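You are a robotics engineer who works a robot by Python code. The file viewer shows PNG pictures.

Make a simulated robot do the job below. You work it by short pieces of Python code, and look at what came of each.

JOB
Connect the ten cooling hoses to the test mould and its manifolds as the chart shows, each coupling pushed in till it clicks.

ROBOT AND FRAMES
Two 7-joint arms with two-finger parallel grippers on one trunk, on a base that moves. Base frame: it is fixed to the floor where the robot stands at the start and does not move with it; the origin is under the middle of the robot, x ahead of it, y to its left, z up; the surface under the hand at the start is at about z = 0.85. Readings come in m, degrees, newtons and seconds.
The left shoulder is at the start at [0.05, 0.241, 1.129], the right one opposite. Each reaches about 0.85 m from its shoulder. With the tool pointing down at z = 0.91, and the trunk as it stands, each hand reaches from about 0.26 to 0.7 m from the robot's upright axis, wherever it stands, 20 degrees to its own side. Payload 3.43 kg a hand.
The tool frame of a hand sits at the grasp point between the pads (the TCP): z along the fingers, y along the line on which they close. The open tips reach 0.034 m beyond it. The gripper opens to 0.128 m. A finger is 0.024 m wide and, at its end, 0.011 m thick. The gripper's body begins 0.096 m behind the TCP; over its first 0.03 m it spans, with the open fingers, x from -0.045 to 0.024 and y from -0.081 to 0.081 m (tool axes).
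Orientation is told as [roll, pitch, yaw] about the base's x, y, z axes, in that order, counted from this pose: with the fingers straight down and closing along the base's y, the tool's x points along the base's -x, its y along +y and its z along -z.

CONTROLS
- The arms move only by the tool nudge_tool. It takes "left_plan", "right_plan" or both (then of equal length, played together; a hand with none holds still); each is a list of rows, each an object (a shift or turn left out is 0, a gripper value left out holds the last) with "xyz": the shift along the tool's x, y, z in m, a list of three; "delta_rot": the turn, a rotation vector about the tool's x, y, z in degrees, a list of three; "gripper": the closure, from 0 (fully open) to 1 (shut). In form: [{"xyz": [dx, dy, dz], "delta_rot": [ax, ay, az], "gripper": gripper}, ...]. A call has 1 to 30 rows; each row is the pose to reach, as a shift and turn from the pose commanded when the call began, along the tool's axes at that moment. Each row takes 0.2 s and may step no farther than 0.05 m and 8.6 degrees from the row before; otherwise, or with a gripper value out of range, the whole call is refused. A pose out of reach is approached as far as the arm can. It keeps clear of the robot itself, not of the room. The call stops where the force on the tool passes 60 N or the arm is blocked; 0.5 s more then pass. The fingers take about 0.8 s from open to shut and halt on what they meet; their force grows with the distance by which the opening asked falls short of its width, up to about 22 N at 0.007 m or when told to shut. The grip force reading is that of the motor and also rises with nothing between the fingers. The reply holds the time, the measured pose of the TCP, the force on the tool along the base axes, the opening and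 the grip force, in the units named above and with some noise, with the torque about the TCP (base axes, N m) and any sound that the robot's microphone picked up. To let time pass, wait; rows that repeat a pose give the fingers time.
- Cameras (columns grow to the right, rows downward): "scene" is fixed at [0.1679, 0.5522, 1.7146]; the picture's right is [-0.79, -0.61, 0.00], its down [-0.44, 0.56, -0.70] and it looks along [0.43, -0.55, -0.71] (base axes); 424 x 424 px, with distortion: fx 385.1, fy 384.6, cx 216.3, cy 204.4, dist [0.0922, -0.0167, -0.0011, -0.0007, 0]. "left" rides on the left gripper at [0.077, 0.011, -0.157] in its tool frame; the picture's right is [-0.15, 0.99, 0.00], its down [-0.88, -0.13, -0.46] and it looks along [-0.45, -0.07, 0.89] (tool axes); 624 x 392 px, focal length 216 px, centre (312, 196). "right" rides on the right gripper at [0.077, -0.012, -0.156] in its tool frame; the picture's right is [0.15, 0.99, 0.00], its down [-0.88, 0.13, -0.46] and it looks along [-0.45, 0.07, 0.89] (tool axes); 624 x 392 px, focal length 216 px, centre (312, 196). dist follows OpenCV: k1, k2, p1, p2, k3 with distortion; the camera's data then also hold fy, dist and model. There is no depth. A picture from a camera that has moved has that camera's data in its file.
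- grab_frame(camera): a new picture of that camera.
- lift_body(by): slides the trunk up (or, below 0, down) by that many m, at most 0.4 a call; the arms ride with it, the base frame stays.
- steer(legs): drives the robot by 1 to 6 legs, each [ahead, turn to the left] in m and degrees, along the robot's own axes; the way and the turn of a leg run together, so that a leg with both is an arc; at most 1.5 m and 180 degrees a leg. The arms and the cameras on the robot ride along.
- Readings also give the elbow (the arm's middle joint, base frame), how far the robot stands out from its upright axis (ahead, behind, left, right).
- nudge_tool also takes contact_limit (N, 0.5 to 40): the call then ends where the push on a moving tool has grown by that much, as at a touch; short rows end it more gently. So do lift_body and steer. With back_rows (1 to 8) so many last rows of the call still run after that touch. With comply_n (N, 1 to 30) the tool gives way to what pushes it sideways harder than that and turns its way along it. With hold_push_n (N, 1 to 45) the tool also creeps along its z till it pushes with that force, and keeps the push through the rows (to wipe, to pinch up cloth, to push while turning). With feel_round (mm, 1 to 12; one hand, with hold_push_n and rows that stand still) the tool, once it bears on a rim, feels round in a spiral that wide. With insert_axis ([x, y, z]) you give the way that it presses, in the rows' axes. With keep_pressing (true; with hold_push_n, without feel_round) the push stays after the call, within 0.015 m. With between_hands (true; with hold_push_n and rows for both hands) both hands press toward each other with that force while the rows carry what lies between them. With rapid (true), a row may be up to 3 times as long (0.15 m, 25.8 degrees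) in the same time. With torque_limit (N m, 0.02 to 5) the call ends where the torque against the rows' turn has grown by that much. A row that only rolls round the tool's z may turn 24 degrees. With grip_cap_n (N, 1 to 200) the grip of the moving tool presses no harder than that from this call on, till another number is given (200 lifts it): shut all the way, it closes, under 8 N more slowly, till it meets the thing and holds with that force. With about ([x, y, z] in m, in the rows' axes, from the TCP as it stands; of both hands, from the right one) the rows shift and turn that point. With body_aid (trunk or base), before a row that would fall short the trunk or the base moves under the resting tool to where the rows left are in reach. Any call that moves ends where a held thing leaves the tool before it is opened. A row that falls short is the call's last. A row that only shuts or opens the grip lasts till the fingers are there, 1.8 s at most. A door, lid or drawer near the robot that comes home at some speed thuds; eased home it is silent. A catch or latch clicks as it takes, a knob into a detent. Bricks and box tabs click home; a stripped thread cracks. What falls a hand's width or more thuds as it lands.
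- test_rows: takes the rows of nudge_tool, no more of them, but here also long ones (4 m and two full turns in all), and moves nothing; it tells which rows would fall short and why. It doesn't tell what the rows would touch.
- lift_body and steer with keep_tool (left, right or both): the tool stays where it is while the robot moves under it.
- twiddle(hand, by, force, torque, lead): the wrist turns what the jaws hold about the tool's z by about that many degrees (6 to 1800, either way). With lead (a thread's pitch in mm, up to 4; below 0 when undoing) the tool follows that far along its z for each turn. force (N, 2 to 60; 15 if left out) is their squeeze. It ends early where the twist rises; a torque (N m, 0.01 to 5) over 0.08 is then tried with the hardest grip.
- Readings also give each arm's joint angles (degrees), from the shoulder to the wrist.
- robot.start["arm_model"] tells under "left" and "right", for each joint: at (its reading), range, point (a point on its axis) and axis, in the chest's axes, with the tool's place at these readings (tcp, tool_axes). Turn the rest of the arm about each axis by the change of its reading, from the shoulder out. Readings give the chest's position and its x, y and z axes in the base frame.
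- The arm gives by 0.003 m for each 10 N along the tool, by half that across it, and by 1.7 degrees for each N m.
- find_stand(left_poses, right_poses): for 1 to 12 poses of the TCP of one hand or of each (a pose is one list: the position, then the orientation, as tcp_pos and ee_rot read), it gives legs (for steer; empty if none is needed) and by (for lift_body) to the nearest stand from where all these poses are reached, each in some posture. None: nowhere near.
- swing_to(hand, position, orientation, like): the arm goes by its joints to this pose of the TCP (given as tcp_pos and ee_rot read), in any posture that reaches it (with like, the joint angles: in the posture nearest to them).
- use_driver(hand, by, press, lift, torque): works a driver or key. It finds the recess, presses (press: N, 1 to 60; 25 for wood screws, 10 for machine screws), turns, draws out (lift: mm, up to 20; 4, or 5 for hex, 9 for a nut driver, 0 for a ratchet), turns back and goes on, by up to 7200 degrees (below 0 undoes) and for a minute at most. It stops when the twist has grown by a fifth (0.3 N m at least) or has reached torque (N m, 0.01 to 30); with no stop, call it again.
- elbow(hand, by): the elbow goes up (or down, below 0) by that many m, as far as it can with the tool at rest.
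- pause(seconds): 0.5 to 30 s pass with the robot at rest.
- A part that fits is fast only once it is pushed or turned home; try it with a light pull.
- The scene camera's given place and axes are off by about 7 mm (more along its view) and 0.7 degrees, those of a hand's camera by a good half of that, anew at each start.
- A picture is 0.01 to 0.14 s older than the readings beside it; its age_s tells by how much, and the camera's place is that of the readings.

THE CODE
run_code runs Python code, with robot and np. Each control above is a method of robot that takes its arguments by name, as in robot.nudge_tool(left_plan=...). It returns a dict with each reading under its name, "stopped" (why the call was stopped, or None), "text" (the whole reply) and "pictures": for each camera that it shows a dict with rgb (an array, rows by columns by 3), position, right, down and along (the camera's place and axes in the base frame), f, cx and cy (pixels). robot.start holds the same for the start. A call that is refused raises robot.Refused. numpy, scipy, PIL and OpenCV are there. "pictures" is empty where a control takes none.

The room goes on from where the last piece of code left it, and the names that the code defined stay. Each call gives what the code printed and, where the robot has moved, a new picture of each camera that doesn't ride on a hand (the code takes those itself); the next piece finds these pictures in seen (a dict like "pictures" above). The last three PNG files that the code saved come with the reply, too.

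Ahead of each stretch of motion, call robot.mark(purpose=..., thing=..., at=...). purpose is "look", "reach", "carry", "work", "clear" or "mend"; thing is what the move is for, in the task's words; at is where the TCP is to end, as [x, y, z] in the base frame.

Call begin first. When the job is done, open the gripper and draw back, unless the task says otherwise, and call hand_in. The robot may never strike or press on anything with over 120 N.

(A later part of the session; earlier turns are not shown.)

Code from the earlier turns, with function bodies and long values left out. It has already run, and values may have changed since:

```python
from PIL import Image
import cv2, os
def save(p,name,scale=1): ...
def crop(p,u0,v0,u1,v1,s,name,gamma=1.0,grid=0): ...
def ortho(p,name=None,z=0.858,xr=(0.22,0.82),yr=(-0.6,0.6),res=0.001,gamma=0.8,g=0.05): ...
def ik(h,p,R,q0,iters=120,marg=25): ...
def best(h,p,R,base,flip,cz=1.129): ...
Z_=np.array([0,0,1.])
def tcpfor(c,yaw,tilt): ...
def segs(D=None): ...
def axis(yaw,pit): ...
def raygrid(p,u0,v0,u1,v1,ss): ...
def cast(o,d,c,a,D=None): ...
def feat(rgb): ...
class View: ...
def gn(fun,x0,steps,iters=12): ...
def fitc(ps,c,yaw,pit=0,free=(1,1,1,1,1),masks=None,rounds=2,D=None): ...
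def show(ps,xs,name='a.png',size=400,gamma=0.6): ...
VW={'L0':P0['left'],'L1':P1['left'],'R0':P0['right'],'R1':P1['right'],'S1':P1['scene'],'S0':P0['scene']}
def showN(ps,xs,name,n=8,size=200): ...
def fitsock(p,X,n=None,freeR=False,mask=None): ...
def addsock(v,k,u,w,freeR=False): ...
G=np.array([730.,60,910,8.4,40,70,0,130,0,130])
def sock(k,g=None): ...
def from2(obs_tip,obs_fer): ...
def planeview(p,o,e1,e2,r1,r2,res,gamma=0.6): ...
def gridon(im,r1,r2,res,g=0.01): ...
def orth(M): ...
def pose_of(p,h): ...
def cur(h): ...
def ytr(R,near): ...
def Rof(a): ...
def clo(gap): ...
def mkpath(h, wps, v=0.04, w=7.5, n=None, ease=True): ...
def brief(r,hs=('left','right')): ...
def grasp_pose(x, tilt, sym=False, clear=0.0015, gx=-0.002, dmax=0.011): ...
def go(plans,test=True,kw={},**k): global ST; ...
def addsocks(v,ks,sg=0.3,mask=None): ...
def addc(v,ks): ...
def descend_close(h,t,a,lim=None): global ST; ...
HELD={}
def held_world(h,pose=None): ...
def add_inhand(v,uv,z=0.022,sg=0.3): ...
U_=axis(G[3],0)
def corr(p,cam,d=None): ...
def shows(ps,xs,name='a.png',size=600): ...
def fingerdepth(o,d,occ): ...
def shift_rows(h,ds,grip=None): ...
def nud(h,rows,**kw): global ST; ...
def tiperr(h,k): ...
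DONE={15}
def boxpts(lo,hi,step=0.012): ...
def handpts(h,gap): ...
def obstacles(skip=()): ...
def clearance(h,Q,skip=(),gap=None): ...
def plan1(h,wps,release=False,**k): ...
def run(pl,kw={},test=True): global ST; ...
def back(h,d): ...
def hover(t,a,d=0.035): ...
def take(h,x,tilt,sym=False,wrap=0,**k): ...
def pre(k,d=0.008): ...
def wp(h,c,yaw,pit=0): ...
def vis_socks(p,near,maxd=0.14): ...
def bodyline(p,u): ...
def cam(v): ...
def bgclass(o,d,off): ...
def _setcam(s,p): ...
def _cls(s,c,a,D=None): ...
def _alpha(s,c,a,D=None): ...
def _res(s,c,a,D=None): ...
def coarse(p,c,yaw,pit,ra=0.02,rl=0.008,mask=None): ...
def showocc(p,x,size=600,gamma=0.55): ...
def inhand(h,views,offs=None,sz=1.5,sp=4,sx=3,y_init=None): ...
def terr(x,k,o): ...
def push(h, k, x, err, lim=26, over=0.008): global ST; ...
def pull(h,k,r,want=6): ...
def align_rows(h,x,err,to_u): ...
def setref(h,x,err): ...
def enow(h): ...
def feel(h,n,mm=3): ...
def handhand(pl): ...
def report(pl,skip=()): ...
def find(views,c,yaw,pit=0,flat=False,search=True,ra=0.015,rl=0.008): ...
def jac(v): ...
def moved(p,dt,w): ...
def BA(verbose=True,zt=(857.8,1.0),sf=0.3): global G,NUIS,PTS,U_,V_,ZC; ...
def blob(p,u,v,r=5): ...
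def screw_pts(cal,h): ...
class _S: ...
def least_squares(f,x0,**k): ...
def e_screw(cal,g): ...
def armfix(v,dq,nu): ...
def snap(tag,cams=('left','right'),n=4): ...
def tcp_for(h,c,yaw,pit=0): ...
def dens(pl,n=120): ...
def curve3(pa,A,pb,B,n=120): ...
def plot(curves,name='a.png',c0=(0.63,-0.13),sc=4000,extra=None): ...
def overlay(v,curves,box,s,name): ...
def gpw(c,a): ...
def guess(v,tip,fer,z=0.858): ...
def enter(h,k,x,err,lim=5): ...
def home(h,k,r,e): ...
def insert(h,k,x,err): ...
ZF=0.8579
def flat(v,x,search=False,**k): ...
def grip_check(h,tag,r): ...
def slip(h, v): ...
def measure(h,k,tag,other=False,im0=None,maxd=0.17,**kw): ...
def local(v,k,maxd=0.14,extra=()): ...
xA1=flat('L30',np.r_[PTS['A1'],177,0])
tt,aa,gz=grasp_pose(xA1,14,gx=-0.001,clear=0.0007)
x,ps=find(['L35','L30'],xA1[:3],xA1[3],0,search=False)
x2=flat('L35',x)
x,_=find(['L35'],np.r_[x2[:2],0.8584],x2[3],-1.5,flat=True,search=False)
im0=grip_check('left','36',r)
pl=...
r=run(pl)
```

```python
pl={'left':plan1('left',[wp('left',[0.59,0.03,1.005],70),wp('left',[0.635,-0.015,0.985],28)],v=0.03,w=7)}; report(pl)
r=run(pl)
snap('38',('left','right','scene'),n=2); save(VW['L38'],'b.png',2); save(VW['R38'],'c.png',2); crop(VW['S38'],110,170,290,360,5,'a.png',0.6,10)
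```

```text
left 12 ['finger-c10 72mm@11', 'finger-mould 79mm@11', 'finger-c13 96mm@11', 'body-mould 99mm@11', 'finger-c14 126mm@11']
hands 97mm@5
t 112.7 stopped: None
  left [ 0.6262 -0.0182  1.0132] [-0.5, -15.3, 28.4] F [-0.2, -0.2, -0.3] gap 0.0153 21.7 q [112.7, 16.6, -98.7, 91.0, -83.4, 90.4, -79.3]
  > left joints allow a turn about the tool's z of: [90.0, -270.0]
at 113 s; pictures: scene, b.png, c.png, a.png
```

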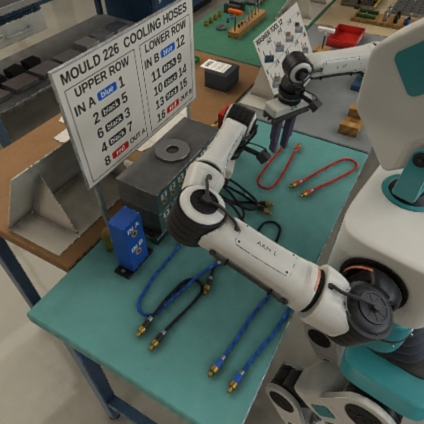

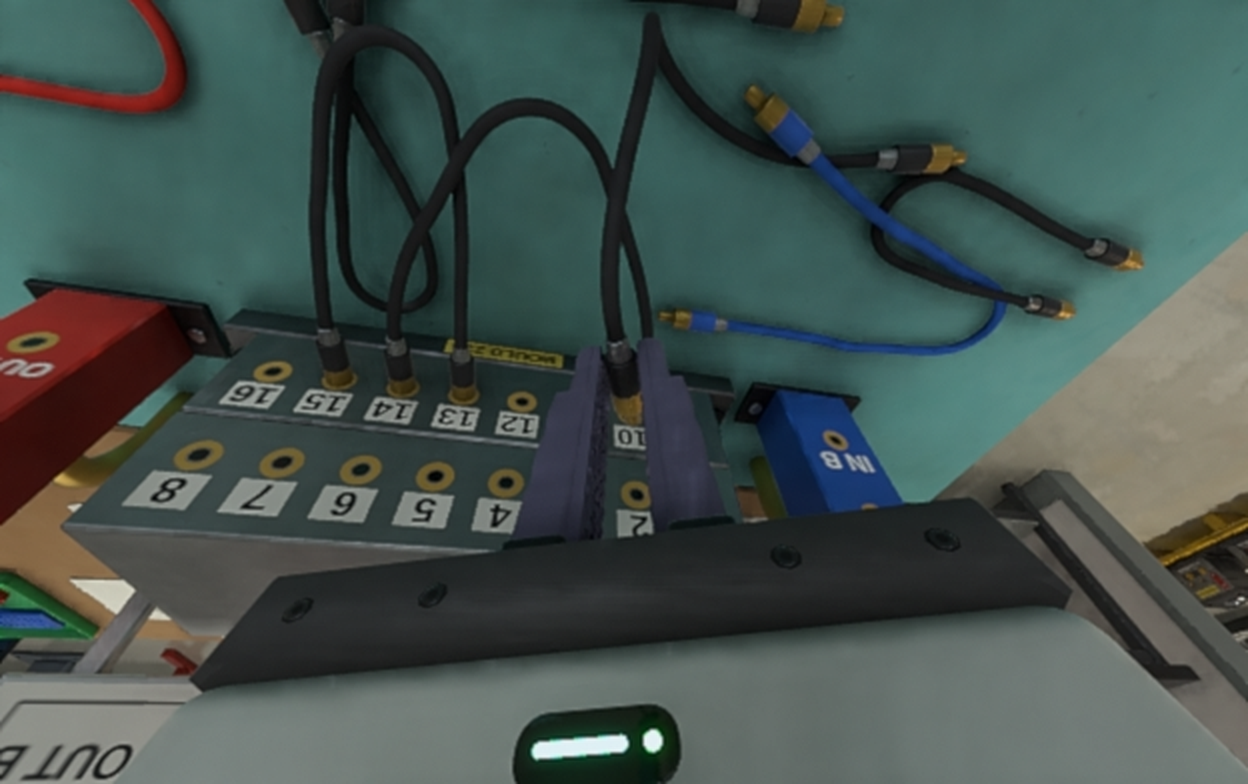

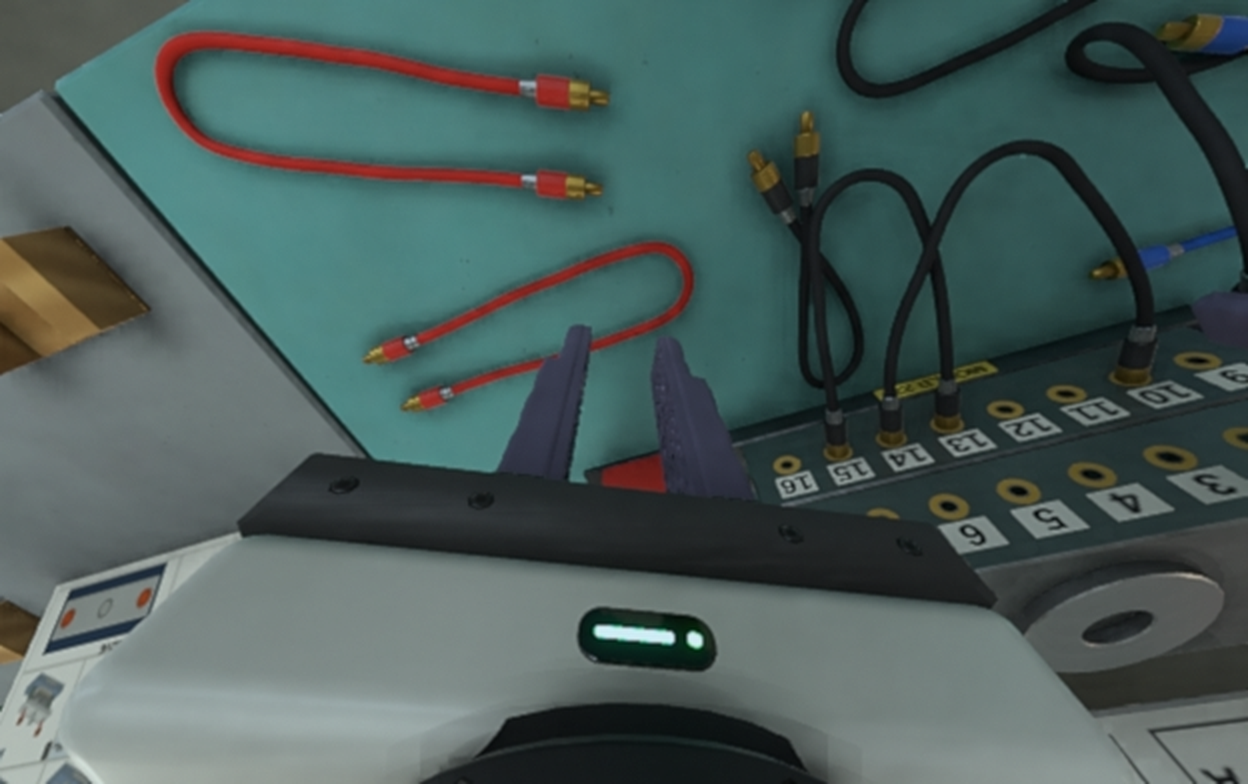

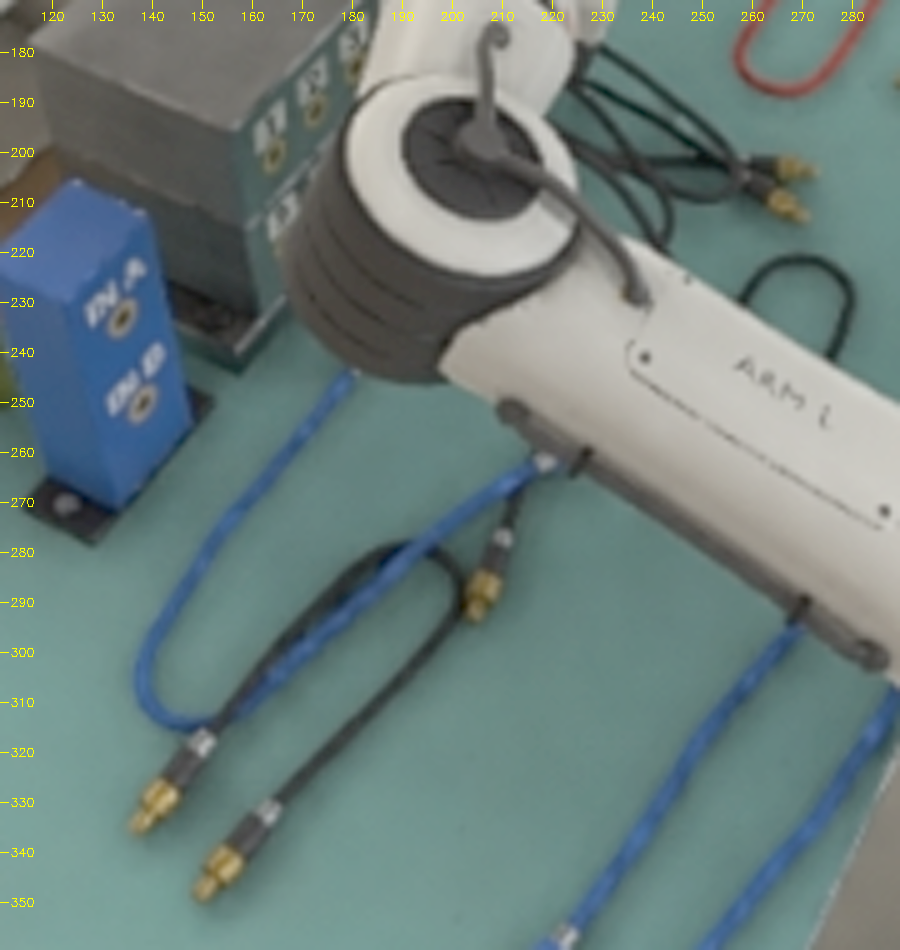

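```python
pl={'left':plan1('left',[wp('left',pre(11,0.016)+[0,0,0.028],12),wp('left',pre(11,0.005),G[3])],v=0.028,w=7)}; report(pl)
r=run(pl)
x,err=measure('left',11,'39',True,im0); save(VW['L39'],'b.png',2)
```

```text
left 5 ['finger-c10 14mm@4', 'finger-mould 28mm@4', 'body-mould 32mm@4', 'finger-plate 43mm@4', 'finger-c13 52mm@4']
hands 102mm@0
t 114.1 stopped: None
  left [ 0.6838 -0.0193  0.9425] [-0.1, -15.5, 8.1] F [0.5, 0.1, -0.3] gap 0.0153 22.3 q [103.4, 16.9, -101.5, 83.9, -91.5, 79.6, -104.8]
  > left joints allow a turn about the tool's z of: [60.0, -280.0]
L39 9:(-0.8,-1.1)
slip px [2.19, -0.16]
as grasped [ 0.6926 -0.018   0.9144  8.2445 -0.1232] [-5.   0.1  0.4]
in hand [-1.1 -0.4 29.5] [15.7  0.3] was [-1.   0.  29.5] 15.6 0.0072
own view [ 0.6927 -0.0184  0.9144  8.5086 -0.1316] [-5.  -0.1  0.3]
R39 4:(1.1,-0.3) 5:(1.0,-0.4) 11:(1.5,-0.9) 12:(1.1,-0.8)
in hand [-0.2 -0.2 27.9] [16.7  0.2] was [-1.   0.  29.5] 15.6 0.0069
two views [ 0.6914 -0.0184  0.9157  8.4511 -1.1395] [-6.2  0.   1.1]
at 114 s; pictures: scene, a.png, b.png
```

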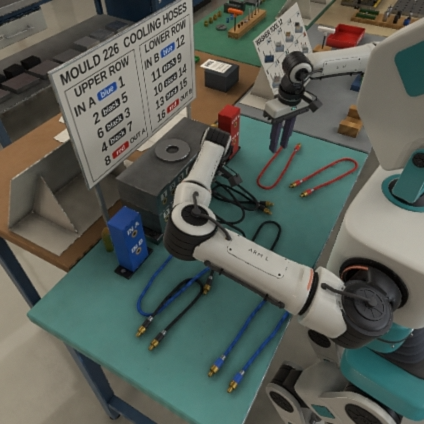

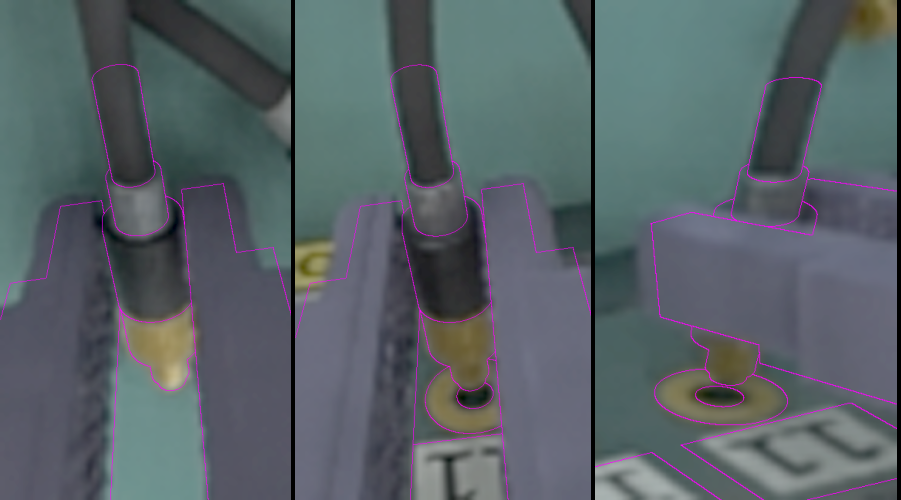

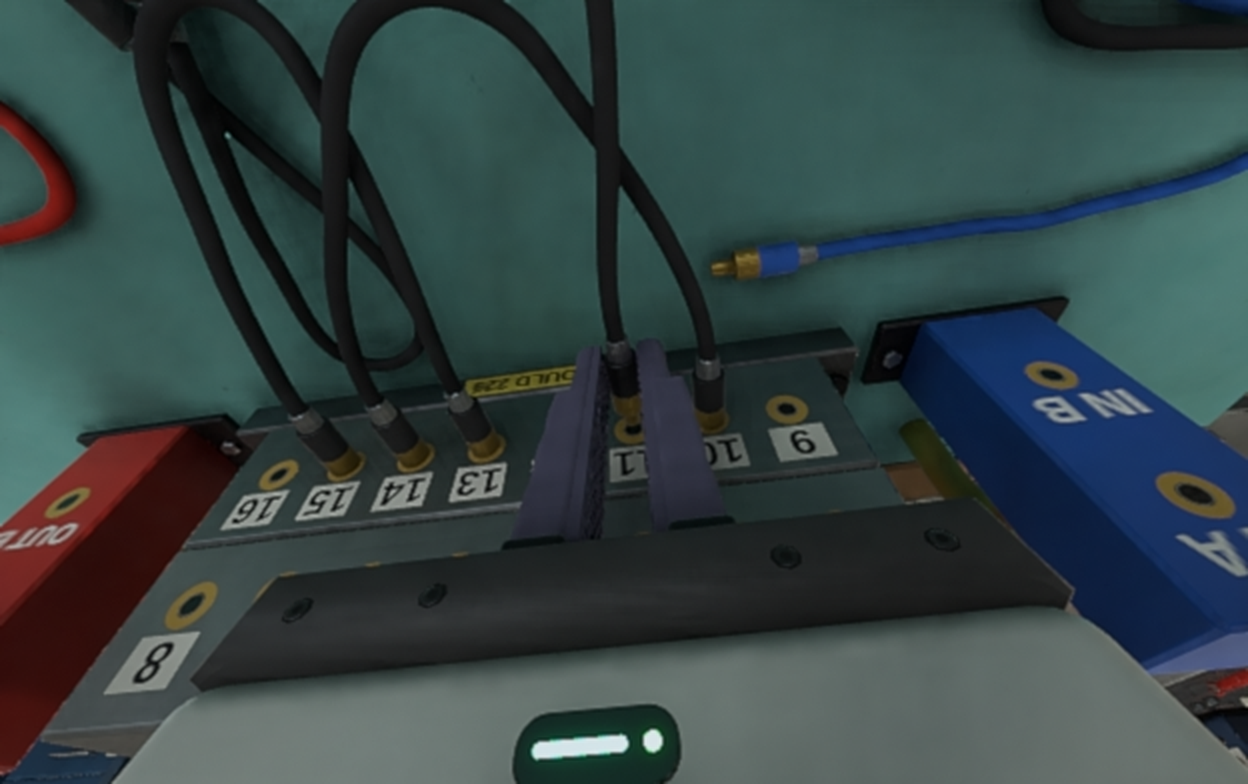

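```python
ok=insert('left',11,x,np.array([-5.3,-0.3,0.3]))
snap('40',('left','right','scene')); save(VW['L40'],'b.png',2); save(VW['R40'],'c.png',2); ortho(cam('S40'),'a.png',z=0.86,xr=(0.3,0.8),yr=(-0.3,0.45),res=0.0006,gamma=0.6)
```

```text
t 115.2 stopped: None
  left [ 0.6926 -0.0182  0.9418] [0.1, -15.6, 8.2] F [-3.1, -1.6, 0.1] gap 0.0153 21.9 q [103.0, 16.1, -101.5, 81.2, -91.5, 79.6, -106.7]
  > left joints allow a turn about the tool's z of: [60.0, -280.0]
entered [ 4.   0.6 -1.  -0.   0. ]
t 116.3 stopped: None
  left [ 0.7028 -0.0165  0.9432] [0.4, -14.5, 8.0] F [-15.5, -1.8, -0.6] gap 0.0153 22.0 q [102.3, 15.0, -101.2, 77.0, -90.3, 80.2, -110.1]
  > left joints allow a turn about the tool's z of: [60.0, -280.0]
  > heard: snap
pressed [12.6 -0.5  0.3 -0.1 -1. ]
t 117.0 stopped: None
  left [ 0.7015 -0.015   0.9426] [0.1, -15.8, 8.1] F [2.9, -1.7, -3.1] gap 0.0153 22.0 q [102.6, 15.7, -101.4, 79.4, -91.7, 79.4, -108.1]
  > left joints allow a turn about the tool's z of: [60.0, -280.0]
pull 2.6 N moved -1.2 mm HOLDS
[12.   0.1 -0.3  0.   0.3]
at 117 s; pictures: scene, b.png, c.png, a.png
```

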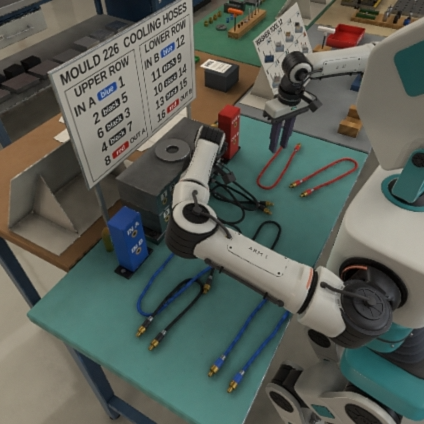

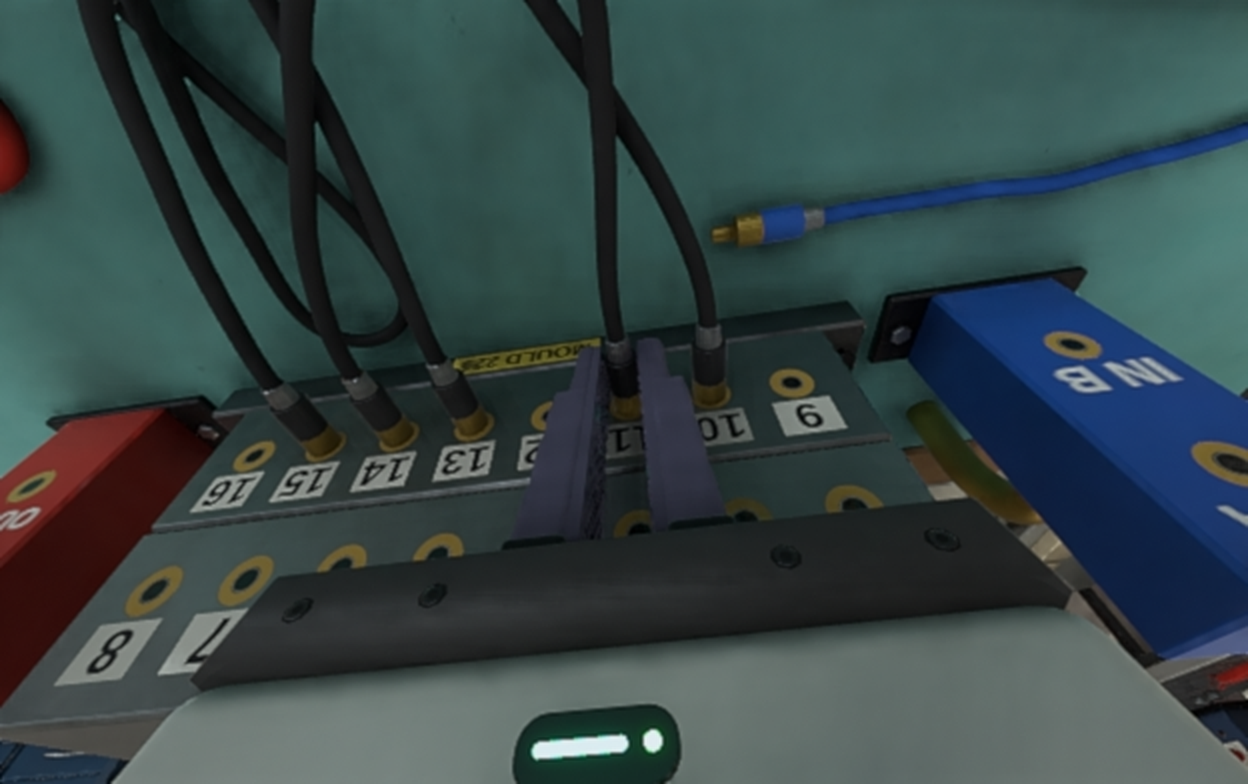

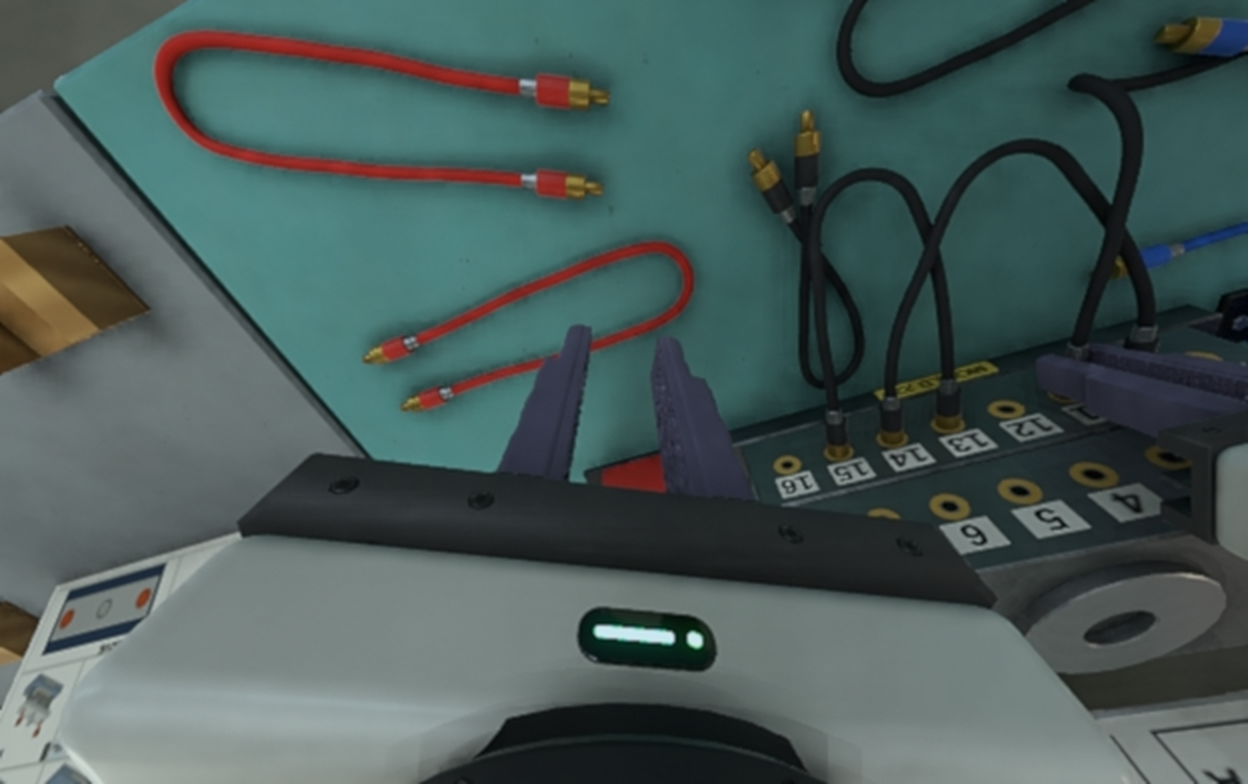

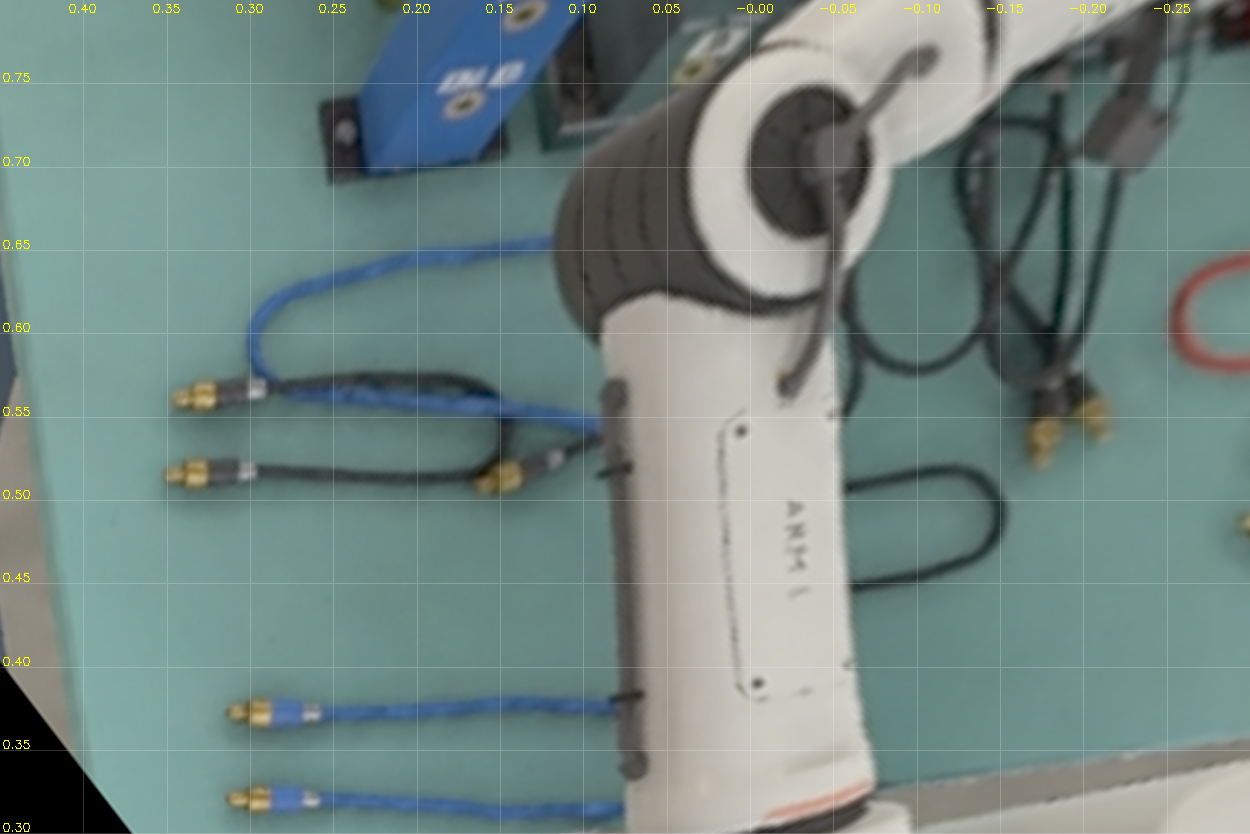

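```python
def pull(h,k,r,want=6):
    f=-np.array(r[h+'_ft_force'])@U_; d=(max(f,0)+want)*(0.00058 if h=='left' else 0.00052); t0=cur(h)[0]
    robot.mark(purpose="work",thing="light pull on the coupling in port %s"%k,at=[float(q) for q in t0])
    r=nud(h,shift_rows(h,[-s*d*U_-s*0.0012*Z_*0 for s in (0.55,1,1)])); moved=(cur(h)[0]-t0)@U_*1e3; f=np.array(r[h+'_ft_force'])@U_
    ok=f>2.5 and moved>-3; print('pull',round(f,1),'N moved',round(moved,1),'mm','HOLDS' if ok else 'CHECK')
    if ok: DONE.add(k)
    return ok
xA2=flat('S40',np.r_[0.518,0.132,ZF,112,0],search=True)
tt,aa,gz=grasp_pose(xA2,14,gx=-0.001,clear=0.0007); print(tt,aa,gz)
pl={'left':plan1('left',[back('left',0.036),([0.63,0.02,0.995],(35,14),None),([0.55,0.10,0.97],(90,14),None),(hover(tt,aa,0.045),aa,None)],release=True,w=8)}
report(pl,(11,))
robot.mark(purpose="reach",thing="second coupling of the black hose, for port 9",at=[float(q) for q in tt])
r=run(pl)
snap('41',('left','right','scene')); save(VW['L41'],'c.png',2)
x2=flat('L41',xA2,search=True,ra=0.009,rl=0.004); shows([cam('L41')],[x2],size=500)
```

```text
found [  0.5208   0.1315   0.8579 111.4171   0.    ] 0.0065
[0.5237 0.1241 0.8859] (np.float64(111.41711316578025), 14) 0.029099999999999966
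left 16 ['finger-c10 10mm@0', 'finger-mould 15mm@0', 'body-mould 35mm@0', 'finger-c13 46mm@0', 'finger-plate 57mm@0']
hands 122mm@2
t 121.5 stopped: None
  left [0.5269 0.1136 0.9335] [0.3, -14.1, 111.7] F [0.3, 0.4, 0.1] gap 0.0309 0.2 q [110.6, 36.1, -109.1, 110.0, -75.8, 92.5, 1.3]
  > left joints allow a turn about the tool's z of: [170.0, -180.0]
found [  0.5212   0.1303   0.8579 111.2494   0.    ] 0.0072
at 121 s; pictures: scene, c.png, a.png
```

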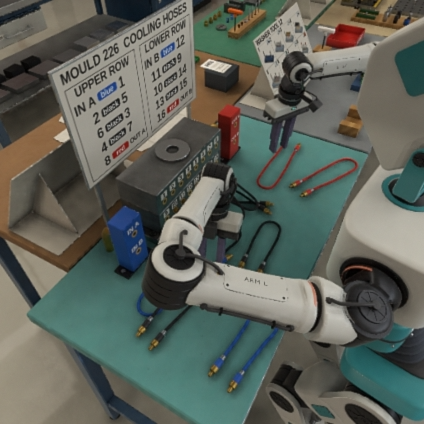

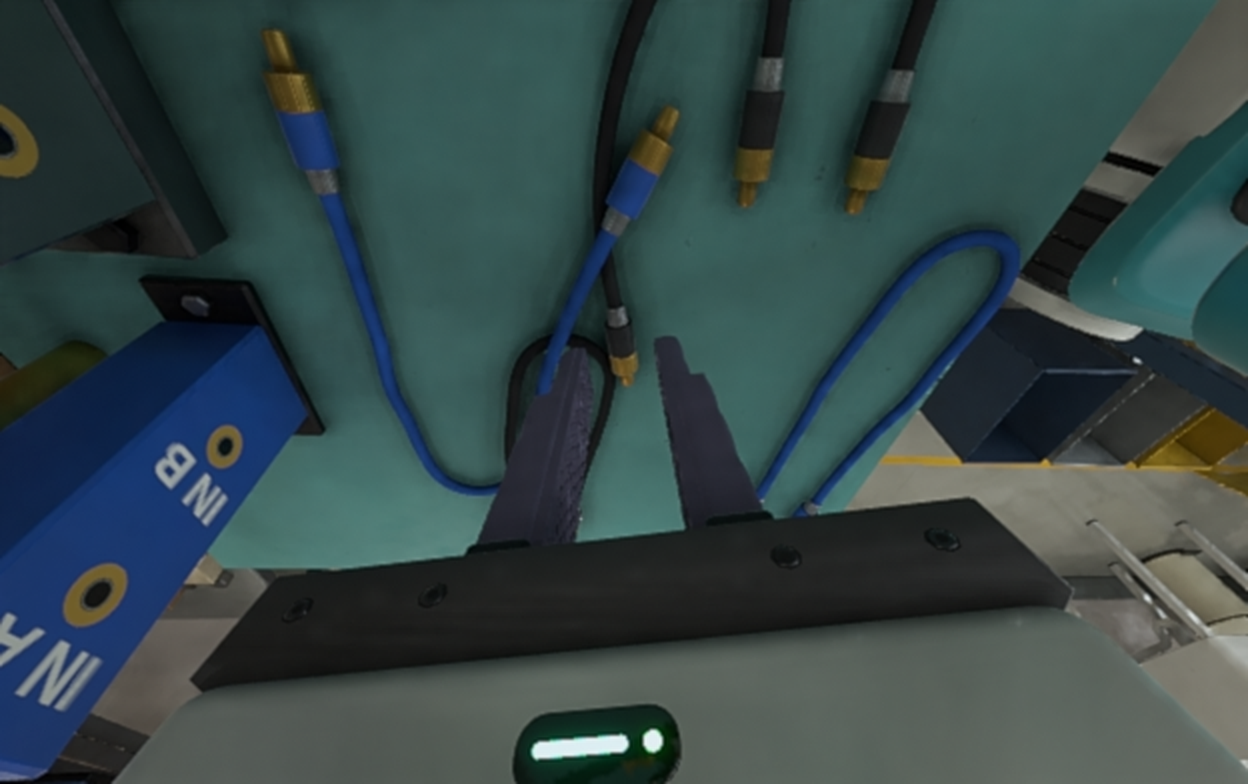

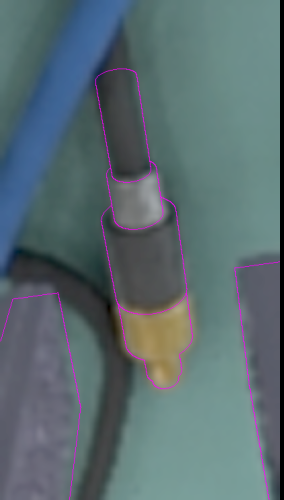

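```python
def footprint(v,h,t,a,gap,z=0.858,name='a.png',half=0.06,ret=False):
    R=Rof((list(a)+[0])[:3]); c=t+R@[0,0,0.03]; xr=(c[0]-half,c[0]+half); yr=(c[1]-half,c[1]+half); res=half/350
    im=ortho(cam(v),None,z=z,xr=xr,yr=yr,res=res,gamma=0.55,g=0.02)
    for s in (-1,1):
        Q=np.array([t+R@[xx,s*(gap/2+yy),0.034] for xx,yy in ((-0.012,0),(0.0105,0),(0.0105,0.0095),(-0.012,0.0095))])
        cv2.polylines(im,[np.array([[(yr[1]-q[1])/res,(xr[1]-q[0])/res] for q in Q],np.int32)],True,(255,0,255),1)
    if ret: return im
    Image.fromarray(im).save(name)
t,a,gz=grasp_pose(x2,14,gx=-0.003,clear=0.0007)
Image.fromarray(np.hstack([footprint('L41','left',t,a,0.022,z=z,ret=True) for z in (0.856,0.868)])).save('a.png')
```

```text
at 121 s; pictures: a.png
```

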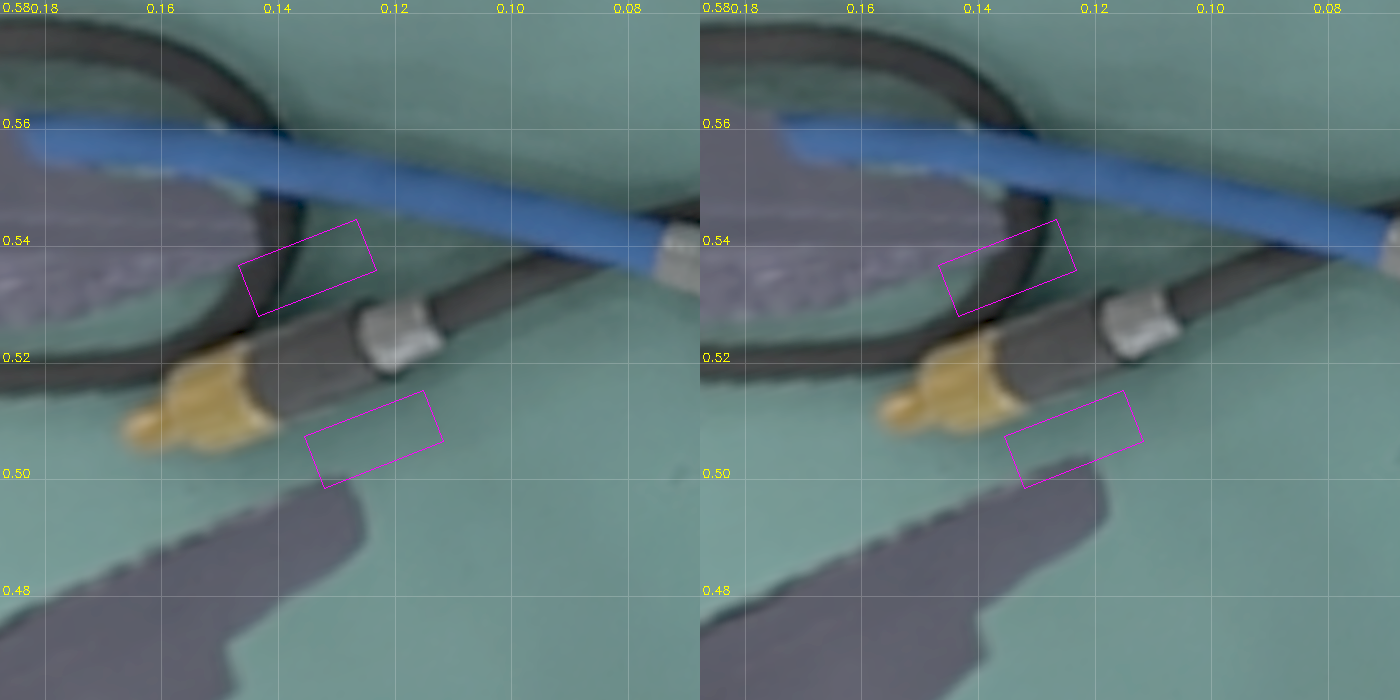

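```python
import inspect
print(HELD if 'HELD' in globals() else None)
snap('42',cams=('left','right','scene'))
save(VW['L42'],'a.png',2); save(VW['S42'],'b.png',2); save(VW['R42'],'c.png',2)
```

```text
{'right': (array([-0.0015,  0.    ,  0.0295]), np.float64(15.301420059856122), False), 'left': (array([-0.001 ,  0.    ,  0.0295]), np.float64(15.64694993240189), False)}
at 121 s; pictures: a.png, b.png, c.png
```

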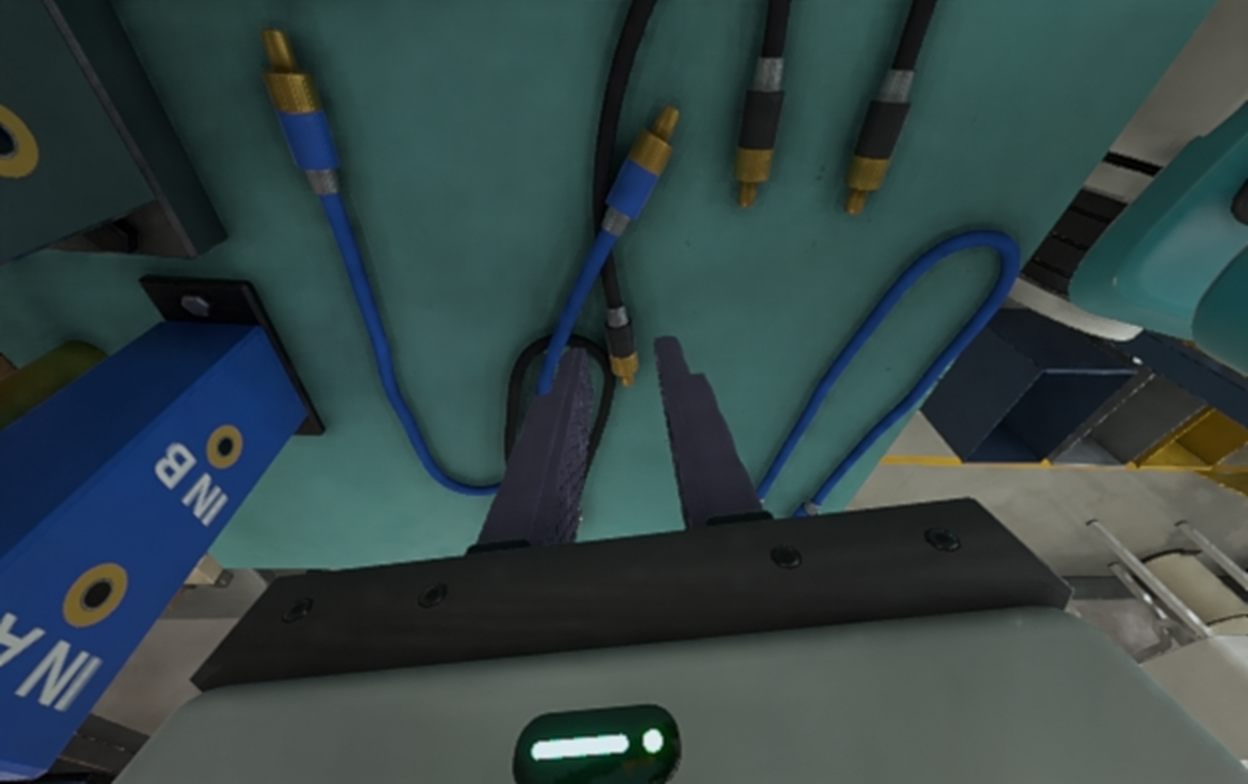

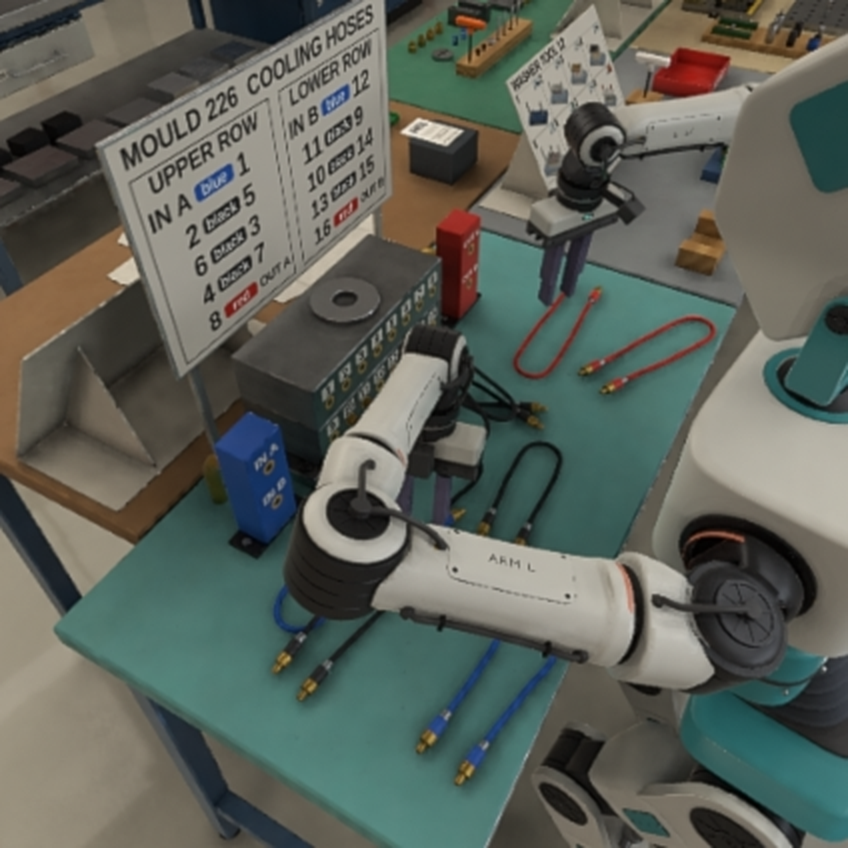

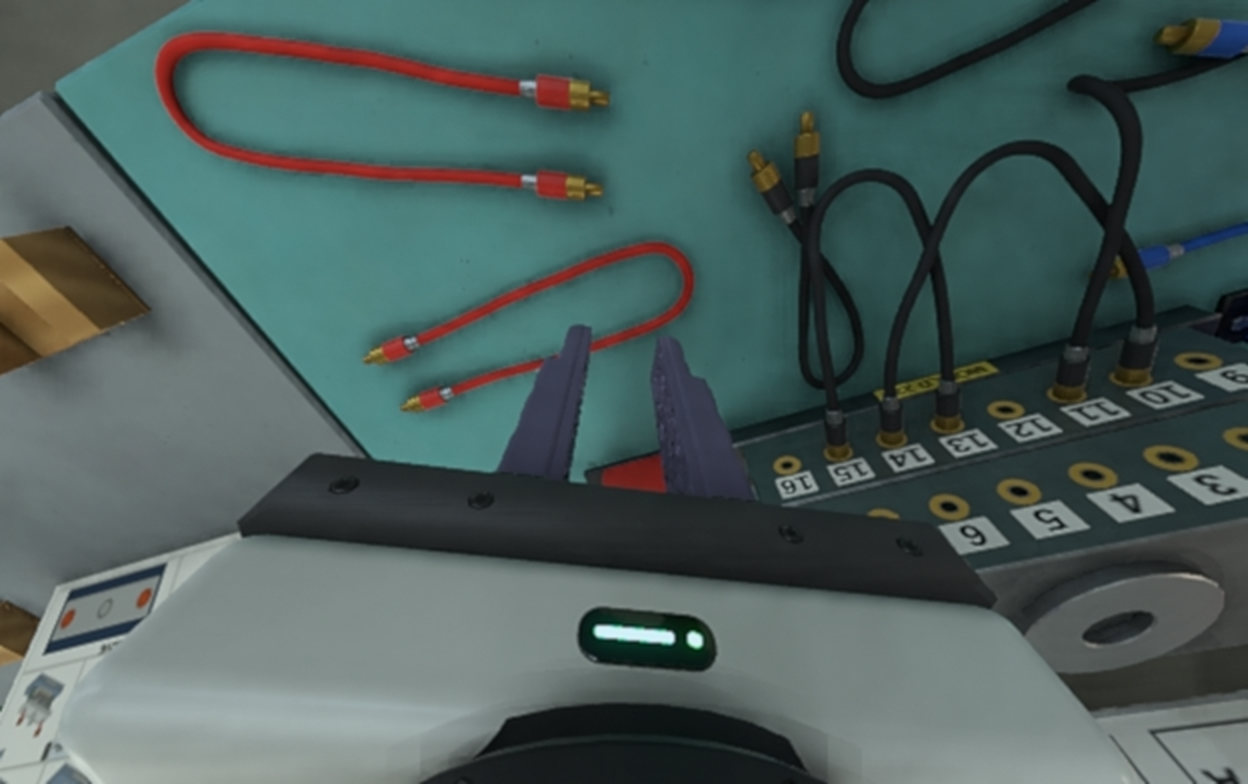

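```python
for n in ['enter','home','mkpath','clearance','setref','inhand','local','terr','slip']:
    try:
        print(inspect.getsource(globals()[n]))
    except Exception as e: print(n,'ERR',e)
x2=flat('L42',x2); print(x2)
ims=[]
for gx,gap in ((-0.001,0.024),(-0.011,0.022)):
    t,a,gz=grasp_pose(x2,14,clear=0.0007,gx=gx); print(t,a,gz)
    ims.append(footprint('L42','left',t,a,gap,ret=True))
Image.fromarray(np.hstack(ims)).save('a.png')
```

```text
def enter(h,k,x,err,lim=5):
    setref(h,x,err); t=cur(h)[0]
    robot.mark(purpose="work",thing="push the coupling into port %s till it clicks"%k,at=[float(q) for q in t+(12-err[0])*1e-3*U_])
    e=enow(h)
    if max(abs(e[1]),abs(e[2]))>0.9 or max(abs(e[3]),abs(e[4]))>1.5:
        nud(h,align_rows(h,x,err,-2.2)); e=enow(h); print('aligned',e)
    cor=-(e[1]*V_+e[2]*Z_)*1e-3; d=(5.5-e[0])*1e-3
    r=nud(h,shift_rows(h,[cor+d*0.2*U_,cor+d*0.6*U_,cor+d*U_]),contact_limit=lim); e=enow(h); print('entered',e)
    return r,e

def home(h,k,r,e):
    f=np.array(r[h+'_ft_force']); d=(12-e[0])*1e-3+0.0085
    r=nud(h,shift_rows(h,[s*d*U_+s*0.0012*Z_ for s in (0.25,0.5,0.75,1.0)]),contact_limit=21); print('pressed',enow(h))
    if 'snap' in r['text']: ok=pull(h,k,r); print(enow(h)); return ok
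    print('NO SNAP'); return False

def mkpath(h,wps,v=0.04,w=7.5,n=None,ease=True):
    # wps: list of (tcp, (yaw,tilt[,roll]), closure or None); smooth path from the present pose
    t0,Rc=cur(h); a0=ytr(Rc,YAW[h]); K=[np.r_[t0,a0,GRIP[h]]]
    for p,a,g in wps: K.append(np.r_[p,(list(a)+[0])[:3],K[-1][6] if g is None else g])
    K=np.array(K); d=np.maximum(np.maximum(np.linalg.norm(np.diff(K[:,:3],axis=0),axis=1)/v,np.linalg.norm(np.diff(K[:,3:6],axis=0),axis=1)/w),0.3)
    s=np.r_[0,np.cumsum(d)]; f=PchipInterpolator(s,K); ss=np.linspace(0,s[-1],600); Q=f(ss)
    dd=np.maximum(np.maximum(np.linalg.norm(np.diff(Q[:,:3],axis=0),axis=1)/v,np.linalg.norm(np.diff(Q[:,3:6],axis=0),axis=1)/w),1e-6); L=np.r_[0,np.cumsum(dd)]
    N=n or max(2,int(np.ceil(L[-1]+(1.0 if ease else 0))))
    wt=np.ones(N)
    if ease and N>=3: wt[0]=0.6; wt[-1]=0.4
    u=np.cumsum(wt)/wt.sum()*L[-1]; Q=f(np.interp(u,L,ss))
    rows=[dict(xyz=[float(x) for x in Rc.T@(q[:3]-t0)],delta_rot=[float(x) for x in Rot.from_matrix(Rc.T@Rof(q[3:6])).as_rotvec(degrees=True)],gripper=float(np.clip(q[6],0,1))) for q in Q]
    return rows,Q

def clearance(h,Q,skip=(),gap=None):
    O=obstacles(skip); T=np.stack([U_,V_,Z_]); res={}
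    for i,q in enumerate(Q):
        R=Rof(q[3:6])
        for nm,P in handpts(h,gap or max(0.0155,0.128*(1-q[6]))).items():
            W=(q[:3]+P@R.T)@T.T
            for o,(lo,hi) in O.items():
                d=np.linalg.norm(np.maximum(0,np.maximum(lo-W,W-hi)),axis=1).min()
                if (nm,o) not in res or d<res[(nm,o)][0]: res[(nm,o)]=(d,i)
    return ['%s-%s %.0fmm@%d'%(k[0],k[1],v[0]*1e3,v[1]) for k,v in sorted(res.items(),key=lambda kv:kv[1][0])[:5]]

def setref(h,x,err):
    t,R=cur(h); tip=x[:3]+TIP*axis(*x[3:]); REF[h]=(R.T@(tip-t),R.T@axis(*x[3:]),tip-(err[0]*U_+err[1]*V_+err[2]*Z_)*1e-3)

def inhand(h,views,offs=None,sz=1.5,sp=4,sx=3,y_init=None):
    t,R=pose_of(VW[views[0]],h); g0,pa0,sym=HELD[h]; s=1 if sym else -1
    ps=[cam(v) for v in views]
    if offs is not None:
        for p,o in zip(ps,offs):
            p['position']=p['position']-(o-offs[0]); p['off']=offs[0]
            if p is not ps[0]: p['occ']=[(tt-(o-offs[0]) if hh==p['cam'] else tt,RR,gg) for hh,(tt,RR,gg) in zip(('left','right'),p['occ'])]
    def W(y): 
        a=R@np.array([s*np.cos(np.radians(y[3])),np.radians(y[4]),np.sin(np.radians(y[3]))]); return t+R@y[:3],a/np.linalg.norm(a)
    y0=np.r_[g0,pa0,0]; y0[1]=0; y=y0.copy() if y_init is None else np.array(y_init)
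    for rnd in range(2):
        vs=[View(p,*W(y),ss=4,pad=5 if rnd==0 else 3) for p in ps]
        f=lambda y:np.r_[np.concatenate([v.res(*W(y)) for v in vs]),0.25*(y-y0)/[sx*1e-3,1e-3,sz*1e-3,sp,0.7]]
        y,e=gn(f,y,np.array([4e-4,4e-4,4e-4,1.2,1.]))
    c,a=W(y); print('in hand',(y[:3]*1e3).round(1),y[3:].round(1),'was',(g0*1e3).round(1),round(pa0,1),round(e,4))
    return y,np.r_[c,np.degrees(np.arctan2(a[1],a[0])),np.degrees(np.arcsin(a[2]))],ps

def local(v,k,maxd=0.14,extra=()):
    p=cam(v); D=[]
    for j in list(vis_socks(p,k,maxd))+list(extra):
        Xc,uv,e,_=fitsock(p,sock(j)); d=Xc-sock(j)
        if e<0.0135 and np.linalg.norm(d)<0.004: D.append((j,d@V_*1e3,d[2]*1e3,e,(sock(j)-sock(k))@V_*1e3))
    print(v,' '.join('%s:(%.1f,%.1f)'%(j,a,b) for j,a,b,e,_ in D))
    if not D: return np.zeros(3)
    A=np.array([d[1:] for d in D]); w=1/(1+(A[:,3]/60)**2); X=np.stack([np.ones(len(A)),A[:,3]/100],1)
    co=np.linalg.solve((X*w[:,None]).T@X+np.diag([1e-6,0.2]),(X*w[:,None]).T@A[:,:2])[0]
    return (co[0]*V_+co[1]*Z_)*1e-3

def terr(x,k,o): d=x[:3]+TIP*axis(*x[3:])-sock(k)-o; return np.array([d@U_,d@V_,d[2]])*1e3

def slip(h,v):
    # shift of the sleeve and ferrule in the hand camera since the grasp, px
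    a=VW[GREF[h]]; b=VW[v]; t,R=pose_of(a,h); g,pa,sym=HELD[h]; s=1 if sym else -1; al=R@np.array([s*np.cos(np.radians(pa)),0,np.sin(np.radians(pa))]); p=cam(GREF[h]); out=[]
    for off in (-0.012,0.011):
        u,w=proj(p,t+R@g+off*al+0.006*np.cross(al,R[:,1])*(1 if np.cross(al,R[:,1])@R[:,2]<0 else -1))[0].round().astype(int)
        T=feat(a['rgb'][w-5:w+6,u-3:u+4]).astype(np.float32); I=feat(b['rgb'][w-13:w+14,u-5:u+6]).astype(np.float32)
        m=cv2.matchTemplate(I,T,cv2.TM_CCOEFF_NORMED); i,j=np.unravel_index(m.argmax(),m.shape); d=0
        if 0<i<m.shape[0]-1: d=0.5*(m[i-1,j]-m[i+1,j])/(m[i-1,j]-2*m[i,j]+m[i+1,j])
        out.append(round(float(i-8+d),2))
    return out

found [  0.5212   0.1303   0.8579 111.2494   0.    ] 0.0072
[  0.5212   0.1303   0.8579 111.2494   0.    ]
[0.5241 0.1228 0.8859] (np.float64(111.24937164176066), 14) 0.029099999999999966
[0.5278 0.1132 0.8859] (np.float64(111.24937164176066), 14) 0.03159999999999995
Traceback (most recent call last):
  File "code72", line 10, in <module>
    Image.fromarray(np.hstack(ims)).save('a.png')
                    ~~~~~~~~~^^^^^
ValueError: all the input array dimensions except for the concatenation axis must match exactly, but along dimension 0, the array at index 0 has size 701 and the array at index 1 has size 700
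at 121 s; pictures: none, as the robot has not moved
```

```python
Image.fromarray(np.hstack([i[:700,:700] for i in ims])).save('a.png')
```

```text
at 121 s; pictures: a.png
```

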